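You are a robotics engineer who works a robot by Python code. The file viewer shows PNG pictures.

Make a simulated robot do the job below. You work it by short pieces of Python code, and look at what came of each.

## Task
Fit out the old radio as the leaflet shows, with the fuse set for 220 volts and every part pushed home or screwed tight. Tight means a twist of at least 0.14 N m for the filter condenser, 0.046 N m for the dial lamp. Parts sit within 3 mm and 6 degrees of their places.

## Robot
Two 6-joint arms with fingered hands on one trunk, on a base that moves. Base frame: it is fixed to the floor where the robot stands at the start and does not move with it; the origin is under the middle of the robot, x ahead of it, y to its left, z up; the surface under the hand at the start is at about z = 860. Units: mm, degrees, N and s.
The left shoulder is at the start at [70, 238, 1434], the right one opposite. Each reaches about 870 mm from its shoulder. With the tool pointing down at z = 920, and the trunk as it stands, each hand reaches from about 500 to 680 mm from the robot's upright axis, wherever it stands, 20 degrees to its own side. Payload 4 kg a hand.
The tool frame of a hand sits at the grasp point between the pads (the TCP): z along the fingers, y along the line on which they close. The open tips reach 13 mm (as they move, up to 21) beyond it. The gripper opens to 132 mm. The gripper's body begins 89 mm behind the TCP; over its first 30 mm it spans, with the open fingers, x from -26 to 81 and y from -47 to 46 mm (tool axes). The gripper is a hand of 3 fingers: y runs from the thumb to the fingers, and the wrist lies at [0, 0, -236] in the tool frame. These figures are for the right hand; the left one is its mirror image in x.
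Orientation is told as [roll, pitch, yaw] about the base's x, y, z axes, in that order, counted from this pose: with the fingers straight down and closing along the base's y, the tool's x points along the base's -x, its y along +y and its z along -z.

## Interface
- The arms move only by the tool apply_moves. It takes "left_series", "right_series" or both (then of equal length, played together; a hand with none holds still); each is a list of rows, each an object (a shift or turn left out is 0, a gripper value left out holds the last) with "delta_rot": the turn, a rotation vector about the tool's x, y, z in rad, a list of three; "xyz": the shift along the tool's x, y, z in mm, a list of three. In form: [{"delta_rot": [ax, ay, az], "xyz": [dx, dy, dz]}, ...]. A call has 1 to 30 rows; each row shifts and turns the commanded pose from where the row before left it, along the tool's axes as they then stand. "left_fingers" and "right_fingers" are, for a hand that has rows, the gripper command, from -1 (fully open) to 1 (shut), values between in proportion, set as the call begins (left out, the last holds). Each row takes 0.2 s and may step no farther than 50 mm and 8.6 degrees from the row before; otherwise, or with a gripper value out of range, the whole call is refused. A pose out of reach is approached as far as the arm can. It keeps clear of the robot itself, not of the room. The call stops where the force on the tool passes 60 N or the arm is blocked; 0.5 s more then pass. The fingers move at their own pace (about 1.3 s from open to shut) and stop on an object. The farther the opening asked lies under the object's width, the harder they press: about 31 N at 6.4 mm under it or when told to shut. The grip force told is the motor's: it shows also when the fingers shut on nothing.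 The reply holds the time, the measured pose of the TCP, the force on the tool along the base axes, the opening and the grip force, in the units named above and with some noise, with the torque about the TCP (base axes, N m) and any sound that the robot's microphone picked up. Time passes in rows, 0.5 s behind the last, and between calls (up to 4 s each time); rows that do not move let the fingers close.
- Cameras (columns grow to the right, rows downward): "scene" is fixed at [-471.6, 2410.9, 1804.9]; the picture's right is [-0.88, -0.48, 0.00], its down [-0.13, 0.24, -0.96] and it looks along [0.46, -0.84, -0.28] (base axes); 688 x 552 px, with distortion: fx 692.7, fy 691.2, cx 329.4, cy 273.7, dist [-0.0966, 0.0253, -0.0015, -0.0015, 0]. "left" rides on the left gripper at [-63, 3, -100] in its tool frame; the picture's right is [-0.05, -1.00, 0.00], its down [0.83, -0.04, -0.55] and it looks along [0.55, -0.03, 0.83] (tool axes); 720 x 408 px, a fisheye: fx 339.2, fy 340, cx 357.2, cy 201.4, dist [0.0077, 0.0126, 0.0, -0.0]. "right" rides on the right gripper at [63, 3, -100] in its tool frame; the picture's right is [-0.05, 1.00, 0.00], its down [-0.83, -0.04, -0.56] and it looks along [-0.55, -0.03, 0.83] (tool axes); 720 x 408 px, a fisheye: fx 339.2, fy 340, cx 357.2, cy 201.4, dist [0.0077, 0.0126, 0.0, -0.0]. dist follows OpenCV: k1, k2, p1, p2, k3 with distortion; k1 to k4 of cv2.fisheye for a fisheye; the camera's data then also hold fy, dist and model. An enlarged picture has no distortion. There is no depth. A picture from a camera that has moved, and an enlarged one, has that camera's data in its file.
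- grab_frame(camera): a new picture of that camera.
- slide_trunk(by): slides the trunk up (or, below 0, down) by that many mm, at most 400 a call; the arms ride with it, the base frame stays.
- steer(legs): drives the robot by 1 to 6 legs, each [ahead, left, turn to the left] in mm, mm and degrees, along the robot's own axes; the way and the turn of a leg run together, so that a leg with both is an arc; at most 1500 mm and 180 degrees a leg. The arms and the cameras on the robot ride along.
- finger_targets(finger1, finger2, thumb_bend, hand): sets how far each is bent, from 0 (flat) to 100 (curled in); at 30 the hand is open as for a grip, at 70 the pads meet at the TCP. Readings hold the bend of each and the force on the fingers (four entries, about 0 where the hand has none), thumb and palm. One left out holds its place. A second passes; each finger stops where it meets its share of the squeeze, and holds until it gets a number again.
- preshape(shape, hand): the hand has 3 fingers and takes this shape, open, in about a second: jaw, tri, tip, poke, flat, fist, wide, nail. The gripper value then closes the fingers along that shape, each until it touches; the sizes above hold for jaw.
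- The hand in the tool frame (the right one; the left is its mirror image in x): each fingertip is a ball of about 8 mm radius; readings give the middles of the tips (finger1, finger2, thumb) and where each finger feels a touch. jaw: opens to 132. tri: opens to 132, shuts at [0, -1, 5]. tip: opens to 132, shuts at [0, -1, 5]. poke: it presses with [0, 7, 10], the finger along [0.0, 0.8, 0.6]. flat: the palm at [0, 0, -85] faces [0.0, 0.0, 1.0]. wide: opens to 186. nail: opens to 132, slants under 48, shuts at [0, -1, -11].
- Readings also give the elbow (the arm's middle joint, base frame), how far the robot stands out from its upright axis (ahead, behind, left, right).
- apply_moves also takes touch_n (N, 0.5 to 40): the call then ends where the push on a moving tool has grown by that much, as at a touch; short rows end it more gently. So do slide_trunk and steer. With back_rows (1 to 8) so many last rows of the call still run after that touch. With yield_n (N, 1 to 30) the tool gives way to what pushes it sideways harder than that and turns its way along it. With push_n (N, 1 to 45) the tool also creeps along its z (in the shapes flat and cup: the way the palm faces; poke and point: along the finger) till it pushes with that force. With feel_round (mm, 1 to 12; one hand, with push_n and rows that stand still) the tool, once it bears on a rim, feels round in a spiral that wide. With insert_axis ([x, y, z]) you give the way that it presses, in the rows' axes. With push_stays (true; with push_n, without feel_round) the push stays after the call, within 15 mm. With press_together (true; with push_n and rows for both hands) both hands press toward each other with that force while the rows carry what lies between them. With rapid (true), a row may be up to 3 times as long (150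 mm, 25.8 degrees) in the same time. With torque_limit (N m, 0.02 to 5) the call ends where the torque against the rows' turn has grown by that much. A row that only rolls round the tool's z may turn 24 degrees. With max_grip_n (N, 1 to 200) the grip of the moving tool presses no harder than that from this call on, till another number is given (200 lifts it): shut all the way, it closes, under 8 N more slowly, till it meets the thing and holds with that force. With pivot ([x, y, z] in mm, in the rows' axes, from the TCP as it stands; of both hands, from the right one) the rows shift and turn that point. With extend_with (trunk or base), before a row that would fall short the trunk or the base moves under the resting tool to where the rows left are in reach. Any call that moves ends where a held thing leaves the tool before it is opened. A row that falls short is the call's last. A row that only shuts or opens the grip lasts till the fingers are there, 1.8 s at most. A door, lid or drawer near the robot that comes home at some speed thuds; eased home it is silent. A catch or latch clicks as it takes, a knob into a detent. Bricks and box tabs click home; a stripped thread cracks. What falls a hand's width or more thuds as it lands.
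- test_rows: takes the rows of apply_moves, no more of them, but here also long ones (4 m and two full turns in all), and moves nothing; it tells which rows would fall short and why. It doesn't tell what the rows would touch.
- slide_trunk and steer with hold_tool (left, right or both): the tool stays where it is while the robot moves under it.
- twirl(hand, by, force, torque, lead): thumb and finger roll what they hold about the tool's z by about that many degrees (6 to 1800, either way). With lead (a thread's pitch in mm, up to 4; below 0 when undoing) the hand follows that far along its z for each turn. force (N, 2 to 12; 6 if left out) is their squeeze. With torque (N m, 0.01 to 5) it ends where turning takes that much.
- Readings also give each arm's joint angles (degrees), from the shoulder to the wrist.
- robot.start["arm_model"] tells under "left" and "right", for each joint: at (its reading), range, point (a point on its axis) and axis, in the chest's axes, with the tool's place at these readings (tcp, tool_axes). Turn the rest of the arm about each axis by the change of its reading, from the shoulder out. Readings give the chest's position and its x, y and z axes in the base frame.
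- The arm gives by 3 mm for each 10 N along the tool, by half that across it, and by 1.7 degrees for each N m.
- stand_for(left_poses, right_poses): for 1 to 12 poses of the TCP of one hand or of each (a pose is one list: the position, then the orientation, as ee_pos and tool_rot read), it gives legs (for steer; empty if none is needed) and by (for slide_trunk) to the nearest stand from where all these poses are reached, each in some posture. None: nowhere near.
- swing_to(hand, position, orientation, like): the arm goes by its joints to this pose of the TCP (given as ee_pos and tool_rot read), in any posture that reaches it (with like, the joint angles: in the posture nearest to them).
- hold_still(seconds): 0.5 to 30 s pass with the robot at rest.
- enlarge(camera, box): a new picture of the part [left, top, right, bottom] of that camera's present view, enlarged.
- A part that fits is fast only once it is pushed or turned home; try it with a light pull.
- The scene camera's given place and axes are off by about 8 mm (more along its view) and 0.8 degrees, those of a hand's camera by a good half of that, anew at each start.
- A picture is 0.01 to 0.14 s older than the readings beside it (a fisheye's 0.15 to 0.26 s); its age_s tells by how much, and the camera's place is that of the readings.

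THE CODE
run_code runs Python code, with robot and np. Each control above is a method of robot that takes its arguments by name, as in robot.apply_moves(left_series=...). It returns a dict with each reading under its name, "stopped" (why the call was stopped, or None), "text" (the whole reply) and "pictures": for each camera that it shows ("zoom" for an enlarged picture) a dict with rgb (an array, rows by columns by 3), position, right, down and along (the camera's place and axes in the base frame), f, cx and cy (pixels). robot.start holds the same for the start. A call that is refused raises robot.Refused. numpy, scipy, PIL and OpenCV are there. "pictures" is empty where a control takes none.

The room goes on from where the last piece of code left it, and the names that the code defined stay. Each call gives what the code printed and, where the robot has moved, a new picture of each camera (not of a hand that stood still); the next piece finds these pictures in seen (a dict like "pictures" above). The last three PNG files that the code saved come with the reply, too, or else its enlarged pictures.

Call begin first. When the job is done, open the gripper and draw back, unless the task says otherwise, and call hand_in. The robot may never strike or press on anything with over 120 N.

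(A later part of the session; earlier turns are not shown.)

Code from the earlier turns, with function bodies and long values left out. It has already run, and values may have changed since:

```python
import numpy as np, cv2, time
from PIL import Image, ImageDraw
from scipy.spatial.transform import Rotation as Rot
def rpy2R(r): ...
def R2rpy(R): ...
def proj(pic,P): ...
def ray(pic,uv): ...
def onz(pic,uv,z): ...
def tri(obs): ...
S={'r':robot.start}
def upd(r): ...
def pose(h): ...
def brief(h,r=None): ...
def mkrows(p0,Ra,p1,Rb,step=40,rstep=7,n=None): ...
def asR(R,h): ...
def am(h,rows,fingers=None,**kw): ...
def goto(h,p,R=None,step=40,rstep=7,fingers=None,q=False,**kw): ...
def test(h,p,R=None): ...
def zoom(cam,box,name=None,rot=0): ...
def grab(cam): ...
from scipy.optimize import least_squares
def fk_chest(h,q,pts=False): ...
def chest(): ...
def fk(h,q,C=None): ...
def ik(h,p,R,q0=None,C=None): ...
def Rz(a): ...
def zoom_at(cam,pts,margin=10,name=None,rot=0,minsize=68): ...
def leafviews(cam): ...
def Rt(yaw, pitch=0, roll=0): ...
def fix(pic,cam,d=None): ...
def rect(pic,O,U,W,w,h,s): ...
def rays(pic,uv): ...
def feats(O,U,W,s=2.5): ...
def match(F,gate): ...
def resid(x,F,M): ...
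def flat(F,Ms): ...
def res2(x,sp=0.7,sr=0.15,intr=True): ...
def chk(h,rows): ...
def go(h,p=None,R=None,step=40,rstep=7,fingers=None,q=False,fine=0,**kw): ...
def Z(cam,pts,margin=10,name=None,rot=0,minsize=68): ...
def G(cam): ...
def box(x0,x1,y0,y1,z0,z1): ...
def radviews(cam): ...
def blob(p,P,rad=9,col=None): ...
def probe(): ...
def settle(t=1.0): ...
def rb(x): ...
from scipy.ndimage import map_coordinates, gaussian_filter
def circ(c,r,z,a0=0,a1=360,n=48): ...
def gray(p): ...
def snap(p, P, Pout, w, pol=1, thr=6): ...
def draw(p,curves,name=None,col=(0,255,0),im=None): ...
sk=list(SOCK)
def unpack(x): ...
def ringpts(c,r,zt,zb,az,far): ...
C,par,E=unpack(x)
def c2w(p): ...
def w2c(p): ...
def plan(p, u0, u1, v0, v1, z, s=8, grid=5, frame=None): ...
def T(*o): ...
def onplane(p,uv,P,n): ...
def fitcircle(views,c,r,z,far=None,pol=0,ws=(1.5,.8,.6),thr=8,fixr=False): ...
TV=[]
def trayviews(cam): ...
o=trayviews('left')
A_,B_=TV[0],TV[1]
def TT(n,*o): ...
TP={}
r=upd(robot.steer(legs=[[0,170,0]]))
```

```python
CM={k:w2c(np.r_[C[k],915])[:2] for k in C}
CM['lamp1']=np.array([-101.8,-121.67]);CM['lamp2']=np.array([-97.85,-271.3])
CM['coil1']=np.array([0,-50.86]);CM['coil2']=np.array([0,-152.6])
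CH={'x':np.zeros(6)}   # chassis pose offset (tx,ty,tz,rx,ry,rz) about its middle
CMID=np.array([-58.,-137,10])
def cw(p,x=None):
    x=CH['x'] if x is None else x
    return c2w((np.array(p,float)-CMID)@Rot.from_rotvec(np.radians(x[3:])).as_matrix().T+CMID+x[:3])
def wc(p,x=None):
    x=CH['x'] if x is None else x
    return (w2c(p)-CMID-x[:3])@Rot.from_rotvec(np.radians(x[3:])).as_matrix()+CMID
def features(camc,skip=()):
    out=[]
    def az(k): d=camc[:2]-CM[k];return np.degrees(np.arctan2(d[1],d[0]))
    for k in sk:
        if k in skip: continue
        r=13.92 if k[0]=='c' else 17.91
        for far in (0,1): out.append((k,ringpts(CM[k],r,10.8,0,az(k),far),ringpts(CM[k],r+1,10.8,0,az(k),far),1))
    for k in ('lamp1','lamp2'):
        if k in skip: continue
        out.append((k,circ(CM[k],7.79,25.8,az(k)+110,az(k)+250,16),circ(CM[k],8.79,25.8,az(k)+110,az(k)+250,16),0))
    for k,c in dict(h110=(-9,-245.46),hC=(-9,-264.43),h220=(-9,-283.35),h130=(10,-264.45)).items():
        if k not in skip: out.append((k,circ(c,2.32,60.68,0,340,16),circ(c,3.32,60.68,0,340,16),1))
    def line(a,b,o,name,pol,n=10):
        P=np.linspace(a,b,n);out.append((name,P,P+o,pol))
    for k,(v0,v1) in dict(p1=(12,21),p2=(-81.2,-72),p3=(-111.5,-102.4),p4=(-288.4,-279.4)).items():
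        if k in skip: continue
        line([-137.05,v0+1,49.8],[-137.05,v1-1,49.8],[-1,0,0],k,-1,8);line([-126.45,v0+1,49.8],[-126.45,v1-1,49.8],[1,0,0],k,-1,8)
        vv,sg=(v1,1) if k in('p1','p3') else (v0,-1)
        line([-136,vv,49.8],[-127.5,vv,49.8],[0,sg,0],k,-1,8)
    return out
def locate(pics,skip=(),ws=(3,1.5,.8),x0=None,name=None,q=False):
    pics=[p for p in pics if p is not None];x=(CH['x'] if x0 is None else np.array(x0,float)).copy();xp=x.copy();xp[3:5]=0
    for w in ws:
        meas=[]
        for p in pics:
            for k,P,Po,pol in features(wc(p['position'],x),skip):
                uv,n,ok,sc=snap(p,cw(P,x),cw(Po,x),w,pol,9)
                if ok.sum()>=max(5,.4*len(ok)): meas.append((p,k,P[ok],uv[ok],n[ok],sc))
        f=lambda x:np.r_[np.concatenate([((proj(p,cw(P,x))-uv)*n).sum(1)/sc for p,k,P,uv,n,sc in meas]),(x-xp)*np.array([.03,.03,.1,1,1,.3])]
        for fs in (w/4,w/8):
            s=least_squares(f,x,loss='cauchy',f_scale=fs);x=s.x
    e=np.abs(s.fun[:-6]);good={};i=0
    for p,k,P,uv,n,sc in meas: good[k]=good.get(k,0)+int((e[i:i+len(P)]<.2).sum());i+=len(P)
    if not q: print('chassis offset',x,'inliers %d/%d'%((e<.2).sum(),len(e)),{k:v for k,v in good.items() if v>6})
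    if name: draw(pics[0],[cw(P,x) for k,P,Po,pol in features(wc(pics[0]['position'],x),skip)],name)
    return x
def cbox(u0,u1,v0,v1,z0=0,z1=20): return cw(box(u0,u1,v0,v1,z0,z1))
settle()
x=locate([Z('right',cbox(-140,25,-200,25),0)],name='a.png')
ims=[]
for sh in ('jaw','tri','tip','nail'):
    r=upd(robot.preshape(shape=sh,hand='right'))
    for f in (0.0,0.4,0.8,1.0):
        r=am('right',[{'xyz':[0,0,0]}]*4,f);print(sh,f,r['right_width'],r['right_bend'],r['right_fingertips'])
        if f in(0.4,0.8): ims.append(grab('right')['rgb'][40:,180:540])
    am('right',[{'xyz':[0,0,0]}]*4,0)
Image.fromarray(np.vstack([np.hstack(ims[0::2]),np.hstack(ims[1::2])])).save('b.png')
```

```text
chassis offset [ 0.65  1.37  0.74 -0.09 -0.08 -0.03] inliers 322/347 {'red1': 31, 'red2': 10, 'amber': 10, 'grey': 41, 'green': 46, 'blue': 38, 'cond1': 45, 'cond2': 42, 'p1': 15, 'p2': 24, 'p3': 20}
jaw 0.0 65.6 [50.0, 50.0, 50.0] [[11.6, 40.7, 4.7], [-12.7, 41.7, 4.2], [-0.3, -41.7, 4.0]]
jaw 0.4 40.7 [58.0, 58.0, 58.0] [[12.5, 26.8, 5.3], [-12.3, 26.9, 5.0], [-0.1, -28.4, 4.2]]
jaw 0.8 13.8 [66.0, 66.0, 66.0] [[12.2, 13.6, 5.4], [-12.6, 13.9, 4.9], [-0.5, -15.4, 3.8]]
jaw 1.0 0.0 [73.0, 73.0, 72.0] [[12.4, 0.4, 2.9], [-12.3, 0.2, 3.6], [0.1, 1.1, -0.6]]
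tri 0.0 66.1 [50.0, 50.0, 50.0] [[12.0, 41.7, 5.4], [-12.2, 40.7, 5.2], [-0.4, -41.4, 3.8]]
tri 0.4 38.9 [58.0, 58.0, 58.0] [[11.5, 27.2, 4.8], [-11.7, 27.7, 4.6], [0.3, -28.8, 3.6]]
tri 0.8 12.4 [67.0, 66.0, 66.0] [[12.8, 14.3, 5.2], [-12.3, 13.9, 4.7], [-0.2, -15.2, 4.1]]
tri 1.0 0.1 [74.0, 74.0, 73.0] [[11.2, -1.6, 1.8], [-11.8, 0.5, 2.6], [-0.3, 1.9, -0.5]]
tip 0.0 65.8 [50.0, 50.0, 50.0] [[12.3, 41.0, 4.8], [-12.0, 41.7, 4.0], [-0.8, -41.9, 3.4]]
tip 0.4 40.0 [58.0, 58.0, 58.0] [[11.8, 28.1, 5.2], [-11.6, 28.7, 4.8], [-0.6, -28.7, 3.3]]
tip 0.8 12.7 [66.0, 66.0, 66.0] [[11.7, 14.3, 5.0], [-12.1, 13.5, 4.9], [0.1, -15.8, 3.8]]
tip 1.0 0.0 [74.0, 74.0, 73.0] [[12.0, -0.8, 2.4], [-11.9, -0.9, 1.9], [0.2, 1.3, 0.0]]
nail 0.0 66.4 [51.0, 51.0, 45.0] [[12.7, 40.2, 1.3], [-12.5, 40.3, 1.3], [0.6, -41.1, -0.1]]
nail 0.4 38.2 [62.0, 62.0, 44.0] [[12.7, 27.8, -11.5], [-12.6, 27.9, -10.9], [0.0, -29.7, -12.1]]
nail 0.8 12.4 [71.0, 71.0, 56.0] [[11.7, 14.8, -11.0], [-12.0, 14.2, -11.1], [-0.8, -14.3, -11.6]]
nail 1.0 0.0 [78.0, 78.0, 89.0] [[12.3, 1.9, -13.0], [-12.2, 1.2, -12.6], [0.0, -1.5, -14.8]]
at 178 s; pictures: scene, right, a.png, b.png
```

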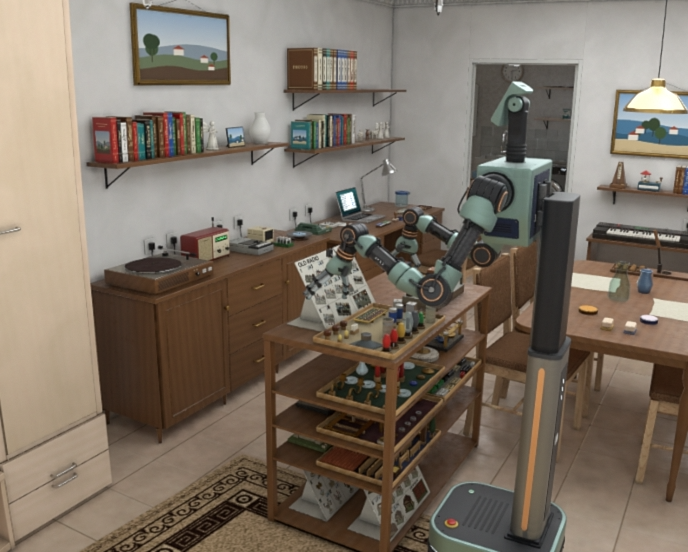

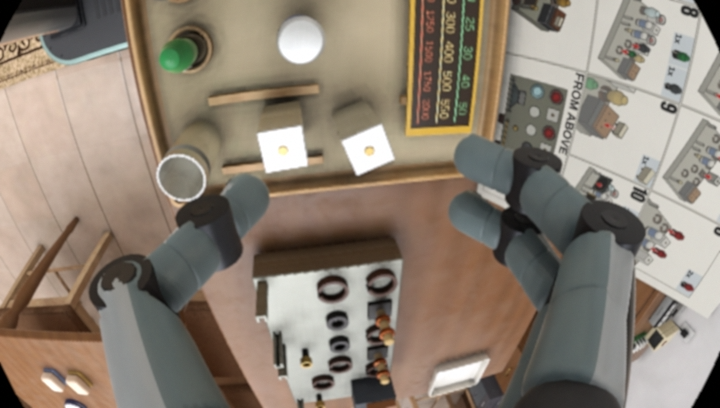

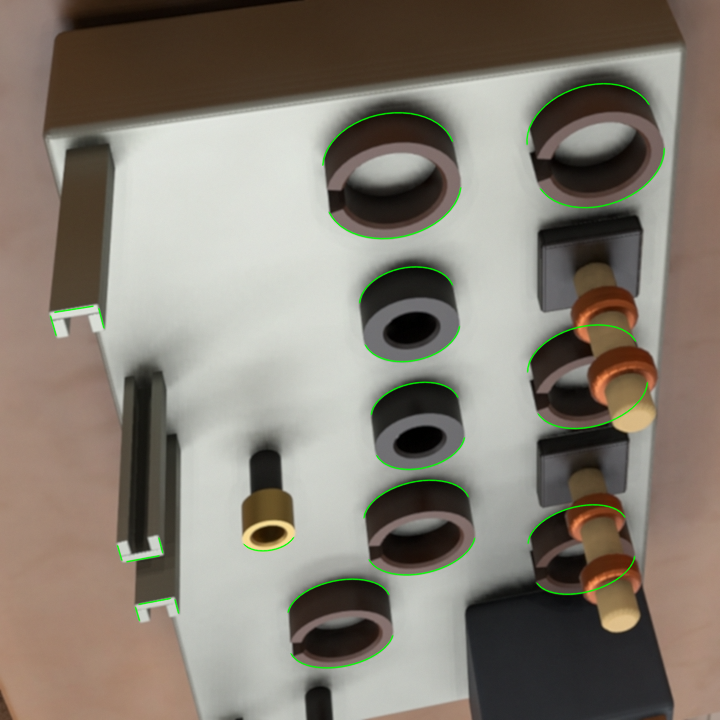

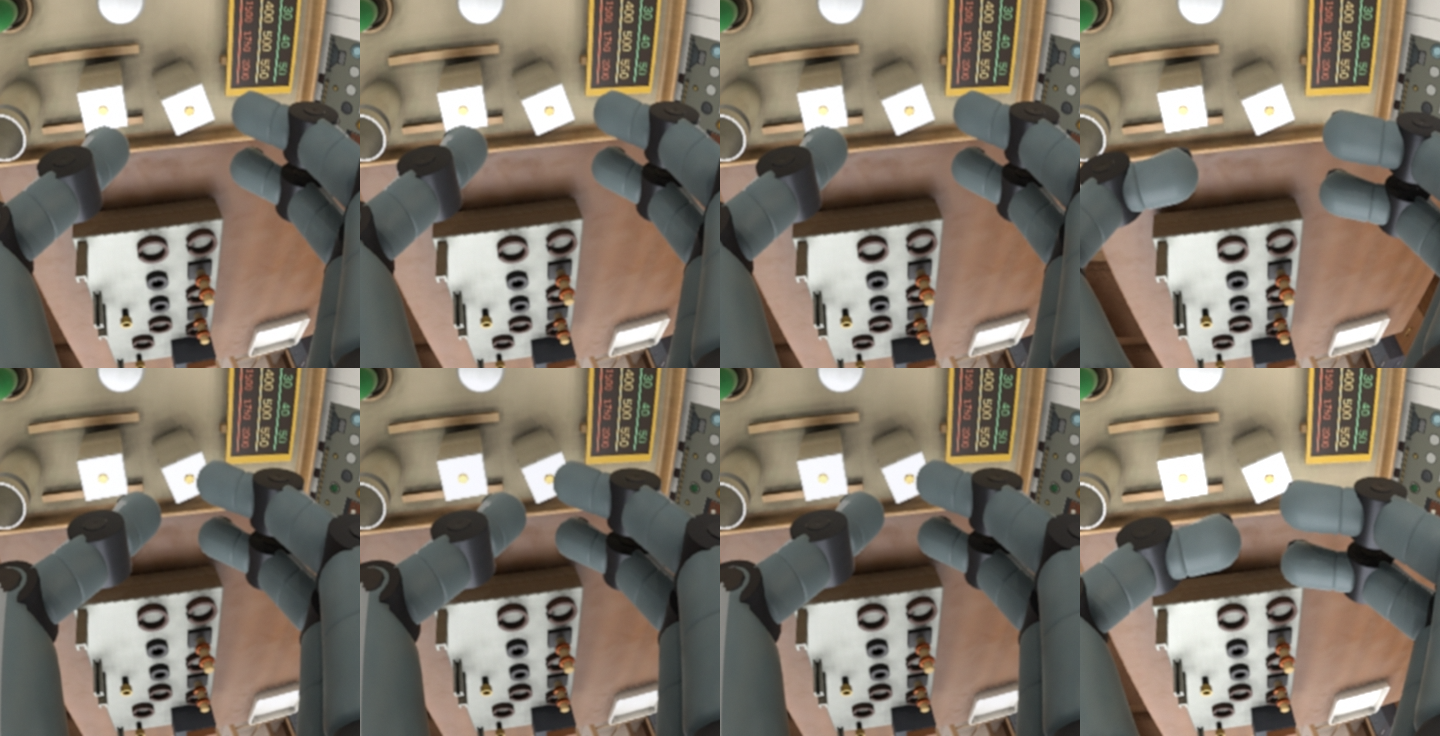

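```python
def still(h,n=3,f=None,**kw): return am(h,[{'xyz':[0,0,0]}]*n,f,**kw)
def width(h,w,n=3,**kw): return still(h,n,float(np.clip(1-w/66,-1,1)),**kw)
def t2w(h,p):
    P,R=pose(h);return np.array(p,float)@R.T+P
def w2t(h,p):
    P,R=pose(h);return (np.array(p,float)-P)@R
upd(robot.preshape(shape='jaw',hand='right'))
go('right',[560,-90,1070],Rt(-70,0),q=True)
ims=[]
for w in (50,32,12):
    width('right',w);settle(.5)
    z=Z('scene',t2w('right',box(-10,10,-90,90,-130,30)),5)
    ims.append(plan(z,-30,130,-80,80,0,4,10,frame=lambda p:t2w('right',[0,p[1],-p[0]])))
Image.fromarray(np.hstack(ims)).save('a.png')
```

```text
at 187 s; pictures: scene, right, a.png
```

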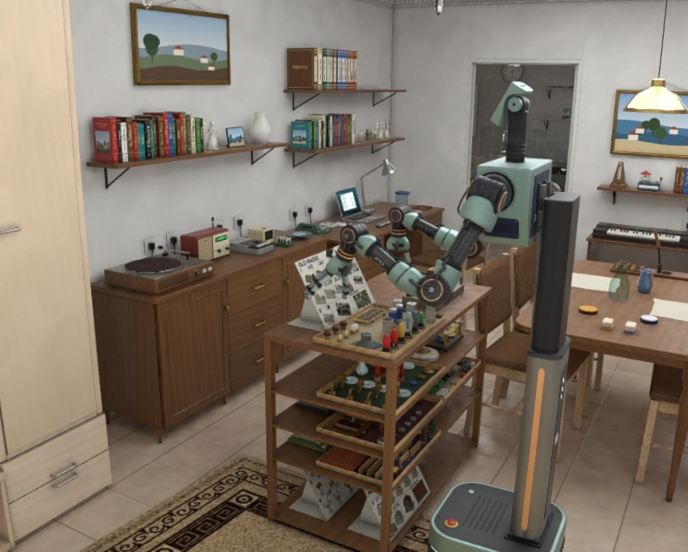

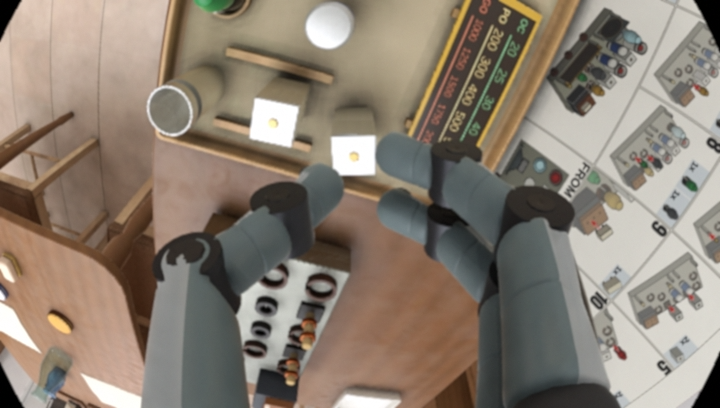

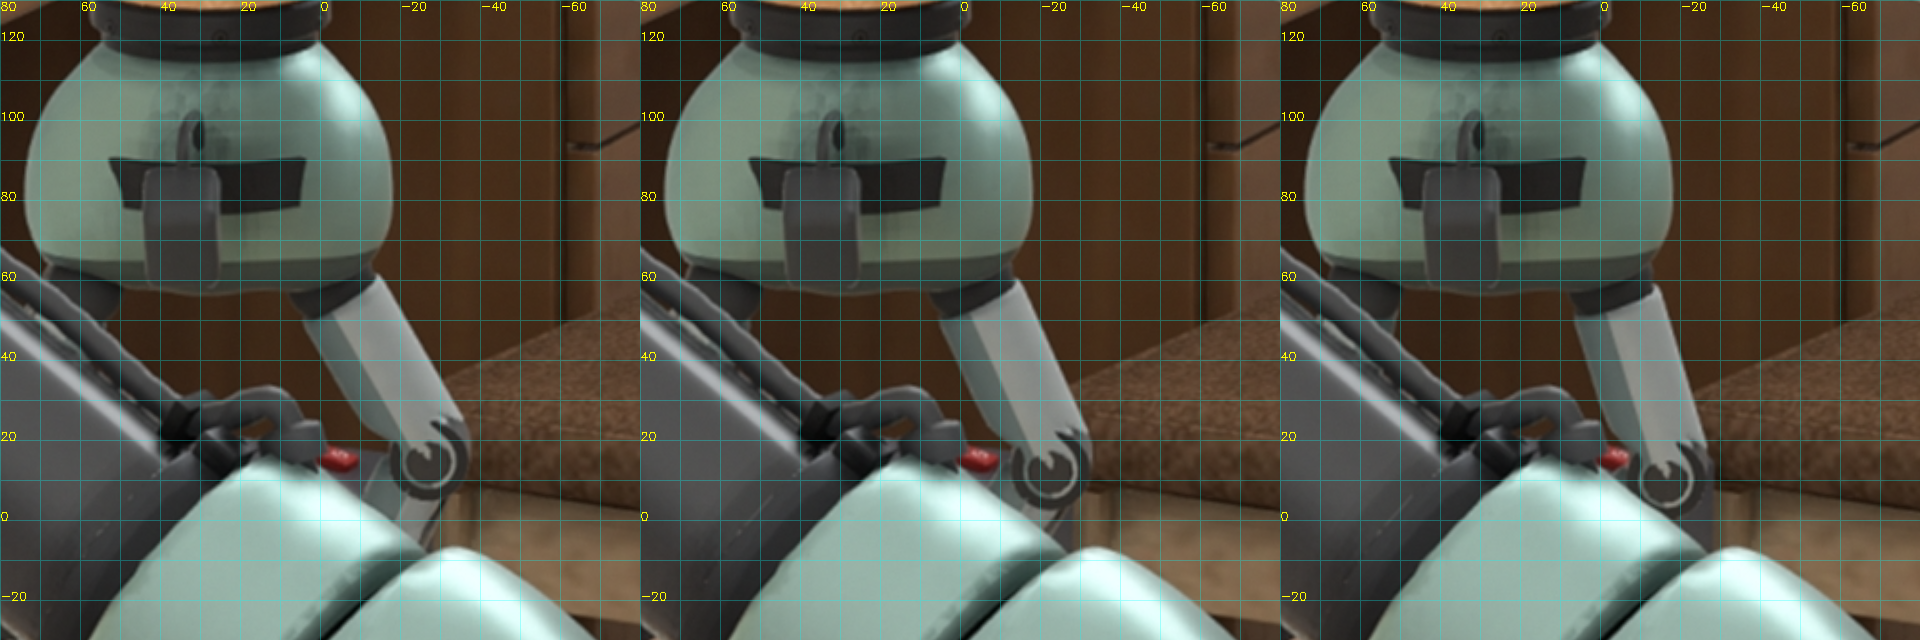

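```python
def basey(): return S['r']['robot x, y, heading'][1]
def basex(): return S['r']['robot x, y, heading'][0]
for p,R in [([500,-10,1085],[0,-92,-62]),([540,30,1085],[0,-92,-55]),([520,60,1085],[0,-95,-60])]:
    p=np.array(p)+[0,basey(),0];q,e=ik('left',p,R);print(q,e);test('left',p,R)
```

```text
[ -2.8  -7.6   0.   81.7  89.8 -61.4 -13.7] 0.0
every row is in reach
left fingertips at the last pose, as now bent (base frame): [[568.0, 189.0, 1099.0], [568.0, 189.0, 1075.0], [436.0, 120.0, 1087.0]]
[ -0.1  -3.9   0.   79.4  95.3 -54.9 -14.5] 0.0
every row is in reach
left fingertips at the last pose, as now bent (base frame): [[603.0, 237.0, 1099.0], [604.0, 237.0, 1075.0], [481.0, 152.0, 1086.0]]
[  0.    1.8   0.   77.1 103.7 -62.  -17.4] 0.0
every row is in reach
left fingertips at the last pose, as now bent (base frame): [[586.0, 262.0, 1099.0], [587.0, 261.0, 1075.0], [457.0, 188.0, 1087.0]]
at 187 s; pictures: scene
```

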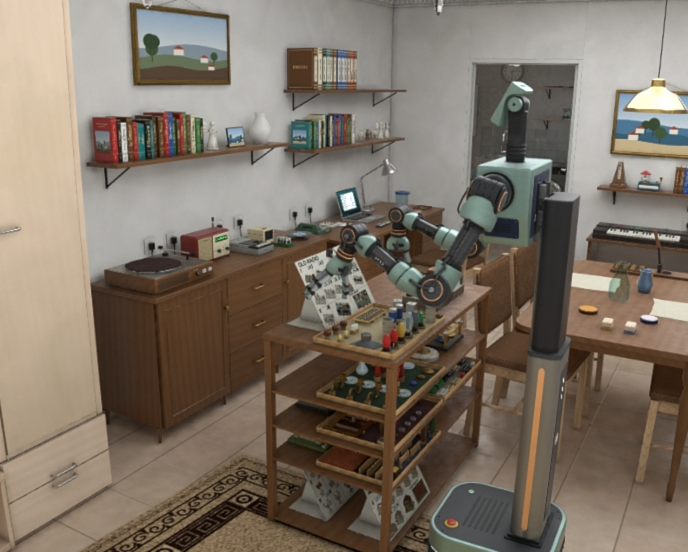

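```python
def observer(dy=0,z=1085,pitch=-97,yaw=-65,x=500): return go('left',[x+basex(),basey()+20+dy,z],[0,pitch,yaw],q=True)
observer();print(S['r']['left_elbow'])
go('right',[560,-90,1060],Rt(-70,0),q=True)
ims=[]
def toolside(z,h='right',s=4,y0=-80,y1=80,z0=-100,z1=30,grid=10): return plan(z,-z1,-z0,y0,y1,0,s,grid,frame=lambda p:t2w(h,[0,p[1],-p[0]]))
for w in (50,32,12):
    width('right',w);settle(.5)
    z=Z('left',t2w('right',box(-10,10,-90,90,-100,30)),5)
    ims.append(toolside(z))
Image.fromarray(np.hstack(ims)).save('a.png')
```

```text
[106.5, 405.1, 1163.5]
at 197 s; pictures: scene, right, left, a.png
```

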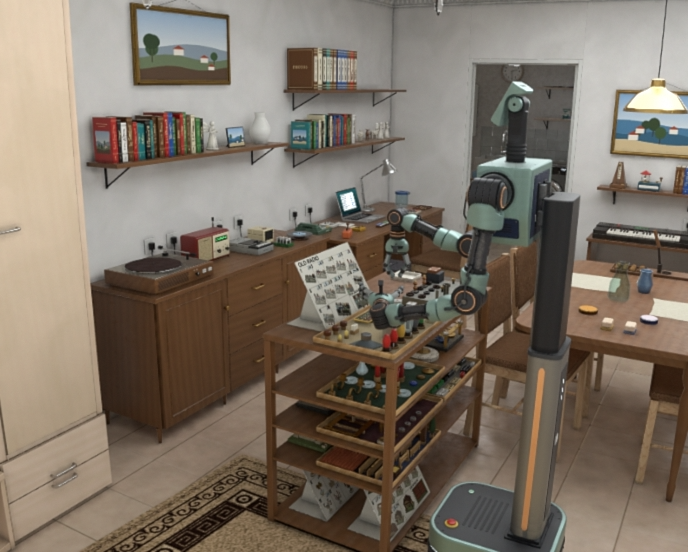

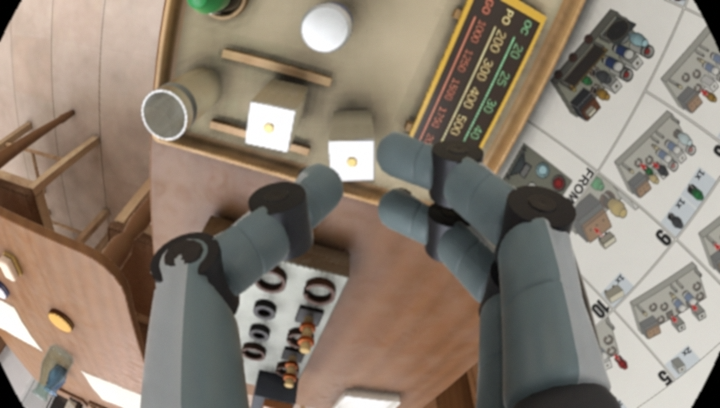

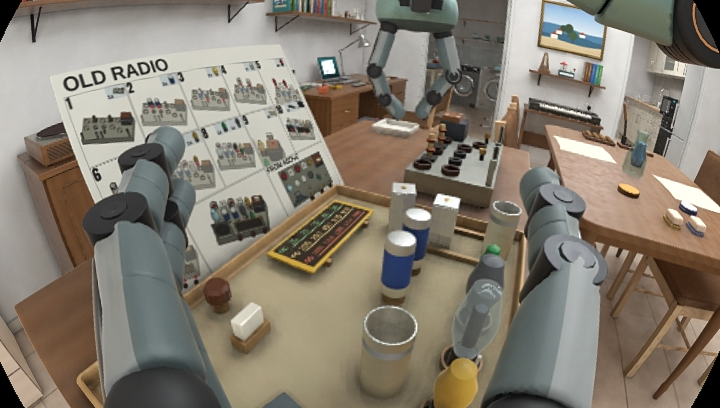

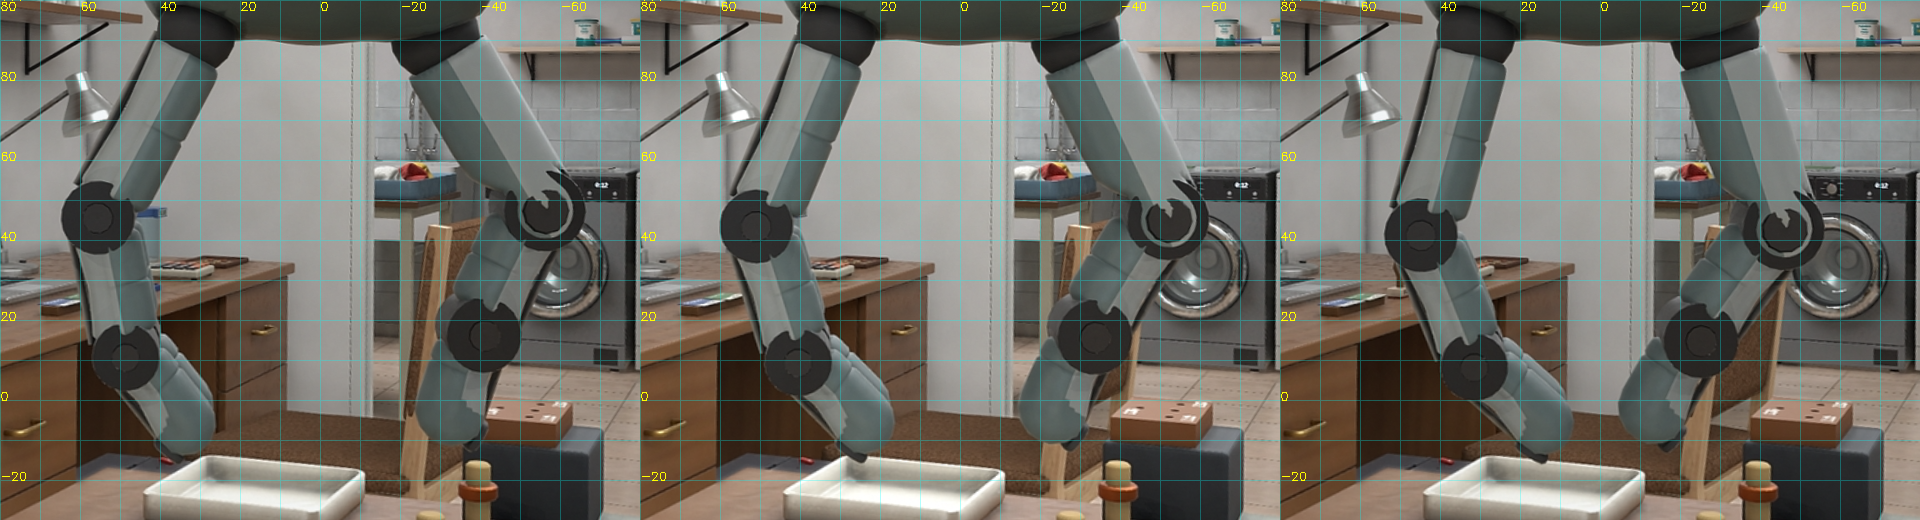

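```python
def rgbs(p):
    if 'c' not in p: p['c']=[gaussian_filter(p['rgb'][...,i].astype(np.float32),0.8) for i in range(3)]
    return p['c']
def snapc(p,P,Pout,w,thr=6):
    uv=proj(p,P);t=np.gradient(uv,axis=0);n=np.c_[t[:,1],-t[:,0]];n/=np.linalg.norm(n,axis=1)[:,None]+1e-9
    n*=np.sign(((proj(p,Pout)-uv)*n).sum(1))[:,None]
    dist=(P-p['position'])@p['along'];sc=p['f']/np.maximum(dist.mean(),20)
    ss=np.arange(-w*sc,w*sc+.01,0.5);pts=uv[:,None]+n[:,None]*ss[None,:,None]
    d=np.sqrt(sum((np.gradient(map_coordinates(g,[pts[...,1],pts[...,0]],order=1,mode='nearest'),axis=1)*2)**2 for g in rgbs(p))/3)
    k=d.argmax(1);ok=(d.max(1)>thr)&(k>0)&(k<len(ss)-1)&(dist>20)
    H,Wd=p['rgb'].shape[:2];ok&=(uv>4).all(1)&(uv[:,0]<Wd-4)&(uv[:,1]<H-4)
    k=np.clip(k,1,len(ss)-2);i=np.arange(len(k));a,b,c=d[i,k-1],d[i,k],d[i,k+1]
    off=ss[k]+0.5*np.clip(0.5*(a-c)/(a-2*b+c-1e-9),-1,1)
    return uv+n*off[:,None],n,ok,sc
def sideview(p,c,z0,z1,hw=30,s=8,grid=5):
    d=np.r_[c[0]-p['position'][0],c[1]-p['position'][1],0];d/=np.linalg.norm(d);L=np.array([-d[1],d[0],0])
    return plan(p,z0,z1,-hw,hw,0,s,grid,frame=lambda q:np.array([c[0],c[1],q[0]])+L*q[1])
def cylsil(cam,a,d,r,t0,t1,side,n=16):
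    v=cam-a;v=v-d*(v@d);D=np.linalg.norm(v);e=v/D;f=np.cross(d,e);cs=r/D
    o=e*cs+side*f*np.sqrt(1-cs*cs)
    P=a+np.linspace(t0,t1,n)[:,None]*d+r*o
    return P,P+o
def axisfit(pics,c,r,z0,z1,ws=(4,2,1),name=None,thr=5):
    x=np.r_[c[0],c[1],r];d=np.array([0,0,1.])
    for w in ws:
        meas=[]
        for p in pics:
            for sd in (-1,1):
                uv,n,ok,sc=snapc(p,*cylsil(p['position'],np.r_[x[:2],0],d,x[2],z0,z1,sd),w,thr)
                if ok.sum()>4: meas.append((p,sd,uv,n,ok,sc))
        f=lambda x:np.concatenate([(((proj(p,cylsil(p['position'],np.r_[x[:2],0],d,x[2],z0,z1,sd)[0])-uv)*n).sum(1)/sc)[ok] for p,sd,uv,n,ok,sc in meas]+[(x-np.r_[c[0],c[1],r])*.02])
        s=least_squares(f,x,loss='cauchy',f_scale=w/4);x=s.x
    if name: Image.fromarray(np.hstack([draw(p,[cylsil(p['position'],np.r_[x[:2],0],d,x[2],z0,z1,sd)[0] for sd in (-1,1)]) for p in pics])).save(name)
    print('axis',x,len(meas),'med',np.median(np.abs(s.fun)).round(2));return x
def around(c,r,z0,z1): return box(c[0]-r,c[0]+r,c[1]-r,c[1]+r,z0,z1)
width('right',60)
go('right',[500,-30,1020],Rt(-10,-5),q=True);settle()
pa=Z('right',box(505,550,-75,30,860,950),5);pl=Z('left',box(505,550,-75,30,860,950),5)
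xa=axisfit([pa,pl],TP['cond_a'],15,895,925,name='a.png')
xb=axisfit([pa,pl],TP['cond_b'],15,895,925)
Image.fromarray(np.hstack([sideview(pl,xa,850,960,s=6),sideview(pa,xa,850,960,s=6),sideview(pa,xb,850,960,s=6)])).save('b.png')
```

```text
axis [530.94   8.26  16.13] 4 med 0.04
axis [528.57 -49.16  16.07] 3 med 0.02
at 202 s; pictures: scene, right, a.png, b.png
```

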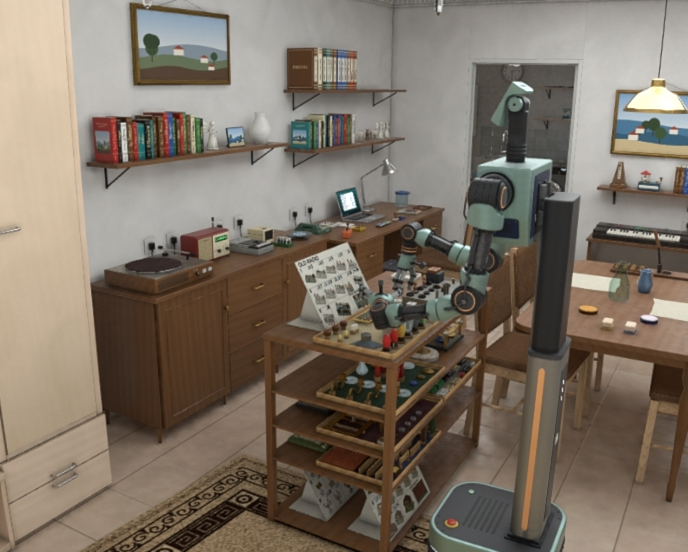

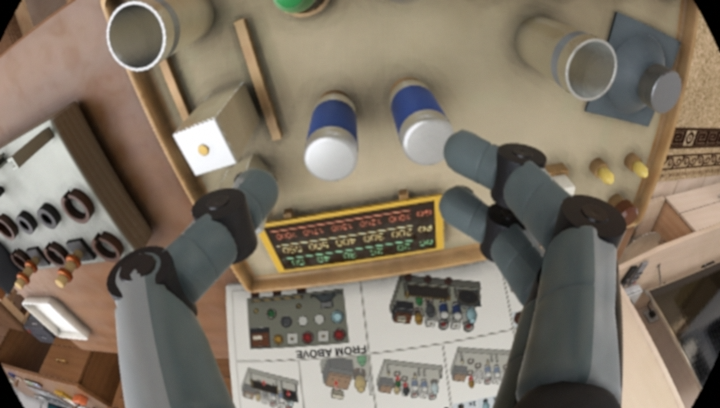

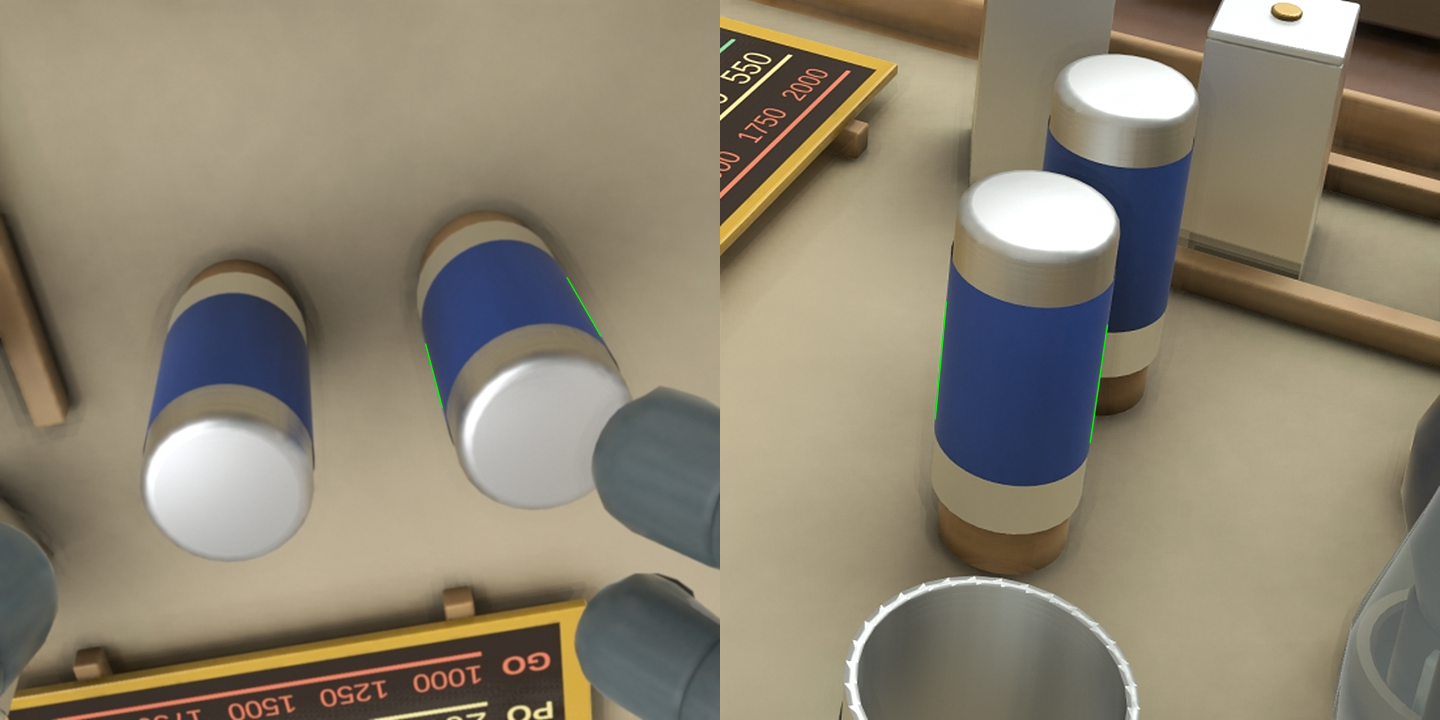

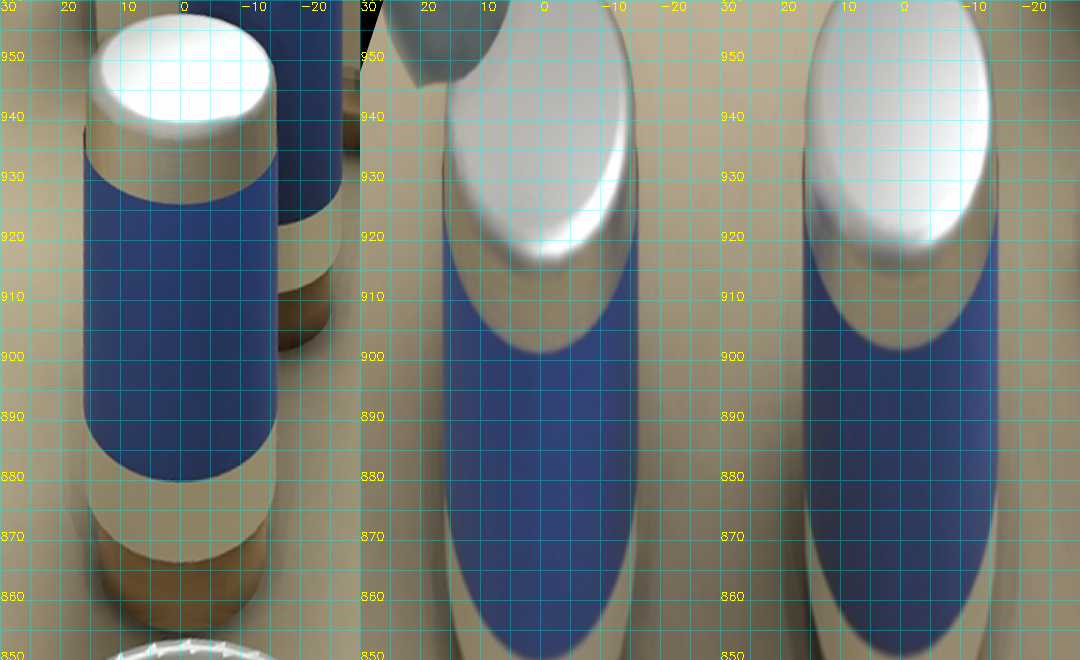

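```python
def down(yaw): return Rt(yaw,0)
def gripinfo(h):
    r=S['r'];print('w',r[h+'_width'],'g',r[h+'_gripper_force'],'ff',r[h+'_finger forces'],'tips',r[h+'_fingertips'])
def pick(c,ztcp,yaw,wopen,grip,yoff=0,zabove=None,h='right',close=True):
    R=down(yaw);p=np.r_[c[0],c[1],ztcp]-R@np.array([0,yoff,0])
    width(h,wopen)
    go(h,[p[0],p[1],zabove or ztcp+40],R,q=True,fine=2)
    r=go(h,p,R,step=8,q=True,touch_n=4)
    if r['stopped']: raise RuntimeError('touch on the way down')
    go(h,p,R,q=True,fine=2)
    if close:
        still(h,6,1.0,max_grip_n=grip);still(h,3);brief(h);gripinfo(h)
go('right',[531,8,1020],down(-90),q=True)
pick(xa,944.5,-90,52,15,1.15)
Z('left',around(xa,45,860,990),0,'a.png')
```

```text
Traceback (most recent call last):
  File "code39", line 14, in <module>
    go('right',[531,8,1020],down(-90),q=True)
    ~~^^^^^^^^^^^^^^^^^^^^^^^^^^^^^^^^^^^^^^^
  File "code20", line 12, in go
    chk(h,rows if len(rows)<=30 else mkrows(p0,Ra,p,Rb,n=30))
    ~~~^^^^^^^^^^^^^^^^^^^^^^^^^^^^^^^^^^^^^^^^^^^^^^^^^^^^^^
  File "code20", line 8, in chk
    if not t.startswith('every row'): raise RuntimeError(t)
                                      ^^^^^^^^^^^^^^^^^^^^^
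RuntimeError: right hand would fall short: row 5, 6, 7, 8, 9, 10, 11, 12 (row 5: the arm would meet the robot's body; short by 4.0 mm and 7.0 degrees; no clear posture reaches the last pose from here; it does with the base 71.0 mm ahead and 71.0 to the left; it does with the tool turned by [0.0, 15.0, 0.0] degrees about the base axes; with extend_with the robot looks for a place from which the rows are in reach)
right fingertips at the last pose, as now bent (base frame): [[570.0, 20.0, 1015.0], [570.0, -4.0, 1015.0], [493.0, 8.0, 1016.0]]
at 202 s; pictures: scene
```

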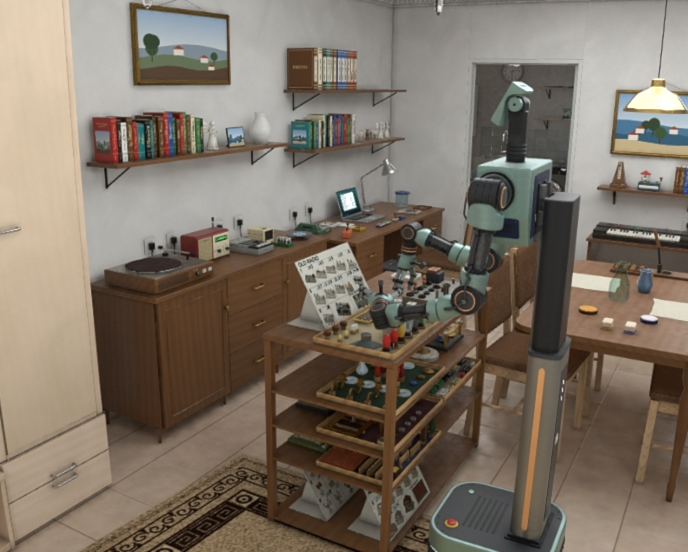

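```python
def base_to(x,y,tol=8,**kw):
    bx,by,bh=S['r']['robot x, y, heading'];d=np.array([x-bx,y-by,0])@Rz(bh)
    if np.hypot(*d[:2])<tol and abs(bh)<1: return
    r=upd(robot.steer(legs=[[float(d[0]),float(d[1]),float(-bh)]],**kw))
    if r['stopped']: brief('right');raise RuntimeError('base stopped')
    print('base',r['robot x, y, heading'])
go('right',[531,-110,1030],down(-90),q=True)
base_to(0,295);settle()
pa=Z('right',box(505,550,-75,30,860,950),5);pl=Z('left',box(505,550,-75,30,860,950),5)
xa2=axisfit([pl],xa,16.1,895,925)
pick(xa,944.5,-90,52,15,1.15)
Z('left',around(xa,45,860,990),0,'a.png')
```

```text
base [-4.6, 295.8, -0.2]
axis [527.82   7.75  16.24] 2 med 0.04
right pos [528.4, 10.4, 943.6] rot [-0.1, -0.5, -89.8] F [-0.1, -0.2, -0.3] M [0.01, -0.02, 0.01] w 24.6 g 11.0 stop: None
   >> right joints allow a turn about the tool's z of: [170.0, -170.0]
w 24.6 g 11.0 ff [3.9, 5.5, 0.0, 0.1, 9.5, 0.0] tips [[12.6, 16.5, 4.5], [-12.1, 19.7, 5.3], [-0.3, -22.5, 3.9]]
at 217 s; pictures: scene, right, left, a.png
```

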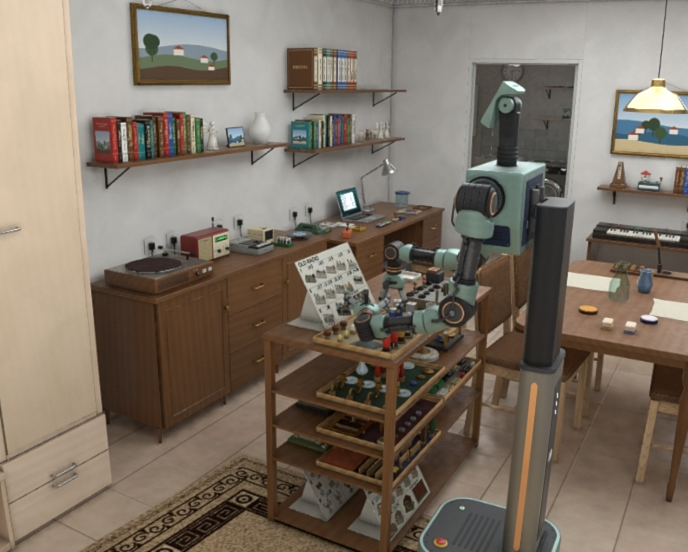

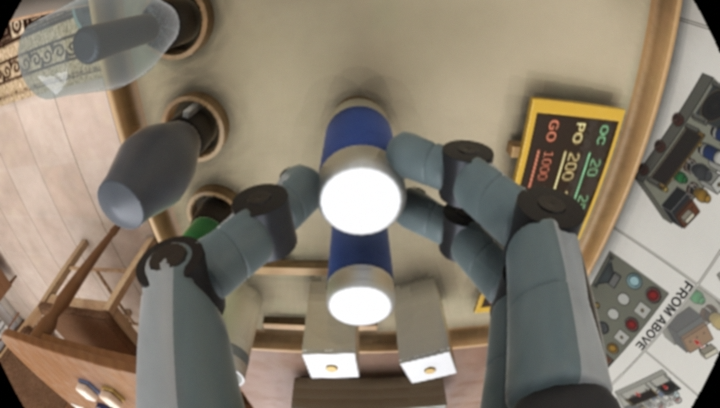

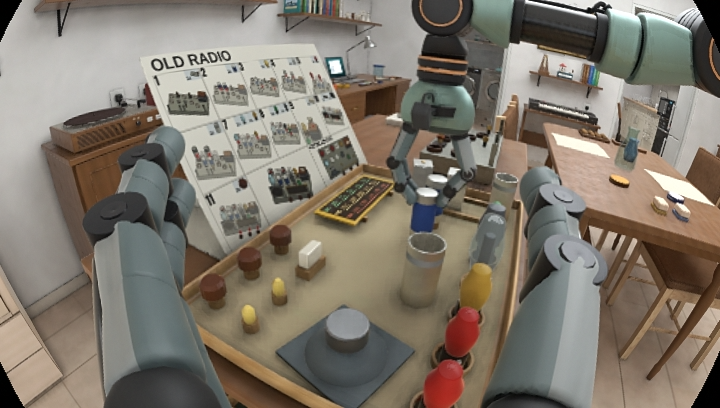

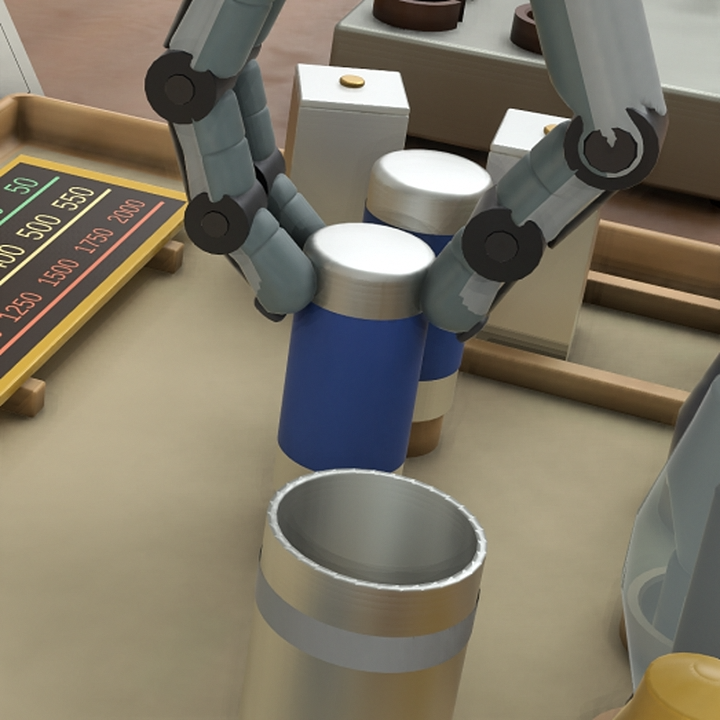

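```python
width('right',52);go('right',[529.8,8.3,975],down(-90),step=10,q=True)
def log(tag):
    r=S['r'];print(tag,r['right_ee_pos'],r['right_tool_rot'],r['right_joint angles'],r['chest position'])
log('start');settle(1);log('settle')
def wstep(d,n=1,z=1,h='right',**kw):
    P,R=pose(h);return am(h,[{'xyz':[float(v) for v in R.T@np.array(d,float)/n]}]*n+[{'xyz':[0,0,0]}]*z,**kw)
for d in ([0,0,0],[0,0,0],[0,.5,0],[0,.5,0],[0,.5,0],[0,.5,0],[0,.5,0],[0,-.5,0],[0,-.5,0],[0,-.5,0],[0,-.5,0],[0,-.5,0],[0,-.5,0],[.5,0,0],[.5,0,0],[.5,0,0],[.5,0,0],[-.5,0,0],[-.5,0,0],[-.5,0,0],[-.5,0,0]):
    wstep(d);log(d)
settle(1);log('settle')
```

```text
start [530.7, 8.0, 976.3] [-0.3, 0.1, -90.3] [22.0, 6.4, 0.0, 75.0, 6.1, -97.2, -1.6] [0.4, 295.0, 1488.8]
settle [530.7, 7.9, 975.9] [-0.3, 0.2, -90.3] [22.0, 6.4, 0.0, 74.9, 6.0, -97.2, -1.6] [0.5, 295.0, 1488.8]
[0, 0, 0] [530.7, 7.9, 975.8] [-0.3, 0.2, -90.3] [22.0, 6.4, 0.0, 74.9, 6.0, -97.2, -1.6] [0.5, 295.0, 1488.8]
[0, 0, 0] [530.7, 7.9, 975.8] [-0.3, 0.2, -90.3] [22.0, 6.4, 0.0, 74.9, 6.0, -97.2, -1.6] [0.5, 295.0, 1488.8]
[0, 0.5, 0] [530.7, 7.9, 975.8] [-0.3, 0.2, -90.3] [22.0, 6.4, 0.0, 74.9, 6.0, -97.2, -1.6] [0.5, 295.0, 1488.8]
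[0, 0.5, 0] [531.1, 7.8, 974.6] [-0.3, 0.2, -90.3] [22.1, 6.3, 0.0, 74.6, 5.9, -97.0, -1.6] [0.5, 294.9, 1488.8]
[0, 0.5, 0] [531.3, 8.0, 975.2] [-0.3, 0.1, -90.2] [22.0, 6.3, 0.0, 74.9, 5.9, -97.2, -1.6] [0.5, 295.0, 1488.8]
[0, 0.5, 0] [531.2, 10.0, 974.7] [-0.4, 0.2, -90.3] [22.1, 6.1, 0.0, 74.7, 5.8, -97.1, -1.6] [0.5, 295.0, 1488.8]
[0, 0.5, 0] [532.4, 8.0, 975.8] [-0.3, 0.1, -90.3] [22.0, 6.1, 0.0, 74.9, 5.8, -97.2, -1.5] [0.5, 295.0, 1488.8]
[0, -0.5, 0] [532.3, 8.0, 975.6] [-0.4, 0.0, -90.3] [22.0, 6.1, 0.0, 74.9, 5.8, -97.2, -1.5] [0.5, 295.0, 1488.8]
[0, -0.5, 0] [532.3, 7.5, 976.0] [-0.4, 0.0, -90.3] [22.0, 6.2, 0.0, 74.9, 5.9, -97.3, -1.6] [0.5, 295.0, 1488.8]
[0, -0.5, 0] [530.5, 8.1, 975.6] [-0.4, 0.0, -90.3] [22.1, 6.3, 0.0, 74.7, 6.0, -97.1, -1.6] [0.5, 295.0, 1488.8]
[0, -0.5, 0] [530.6, 8.0, 975.7] [-0.3, 0.1, -90.3] [22.1, 6.3, 0.0, 74.8, 6.0, -97.1, -1.6] [0.5, 295.0, 1488.8]
[0, -0.5, 0] [530.4, 7.2, 976.6] [-0.4, 0.1, -90.3] [22.1, 6.4, 0.0, 74.8, 6.1, -97.2, -1.6] [0.5, 295.0, 1488.8]
[0, -0.5, 0] [530.6, 7.1, 976.8] [-0.3, 0.1, -90.4] [22.1, 6.4, 0.0, 74.8, 6.1, -97.2, -1.6] [0.5, 295.0, 1488.8]
[0.5, 0, 0] [530.6, 7.0, 976.7] [-0.3, 0.1, -90.3] [22.1, 6.4, 0.0, 74.8, 6.1, -97.2, -1.6] [0.5, 295.0, 1488.8]
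[0.5, 0, 0] [532.4, 6.6, 975.8] [-0.3, 0.1, -90.3] [22.3, 6.4, 0.0, 74.3, 6.1, -97.0, -1.7] [0.5, 295.0, 1488.8]
[0.5, 0, 0] [532.5, 7.2, 974.6] [-0.3, 0.1, -90.3] [22.4, 6.3, 0.0, 74.3, 6.0, -97.0, -1.6] [0.5, 295.0, 1488.8]
[0.5, 0, 0] [534.4, 7.8, 975.9] [-0.3, 0.2, -90.3] [22.5, 6.4, 0.0, 74.2, 6.0, -97.0, -1.7] [0.7, 295.0, 1488.8]
[-0.5, 0, 0] [534.2, 7.7, 975.8] [-0.3, 0.1, -90.3] [22.5, 6.4, 0.0, 74.2, 6.0, -97.0, -1.7] [0.5, 295.0, 1488.8]
[-0.5, 0, 0] [532.4, 6.4, 975.0] [-0.4, 0.0, -90.3] [22.2, 6.5, 0.0, 74.4, 6.1, -97.0, -1.7] [0.4, 294.9, 1488.8]
[-0.5, 0, 0] [530.2, 6.6, 976.2] [-0.4, 0.0, -90.3] [22.2, 6.5, 0.0, 74.6, 6.1, -97.1, -1.6] [0.6, 295.0, 1488.8]
[-0.5, 0, 0] [531.8, 6.8, 975.1] [-0.4, 0.1, -90.3] [22.1, 6.5, 0.0, 74.6, 6.1, -97.0, -1.6] [0.6, 295.0, 1488.8]
settle [531.8, 6.9, 975.2] [-0.4, 0.1, -90.3] [22.1, 6.4, 0.0, 74.6, 6.1, -97.0, -1.6] [0.5, 295.0, 1488.8]
at 233 s; pictures: scene, right
```

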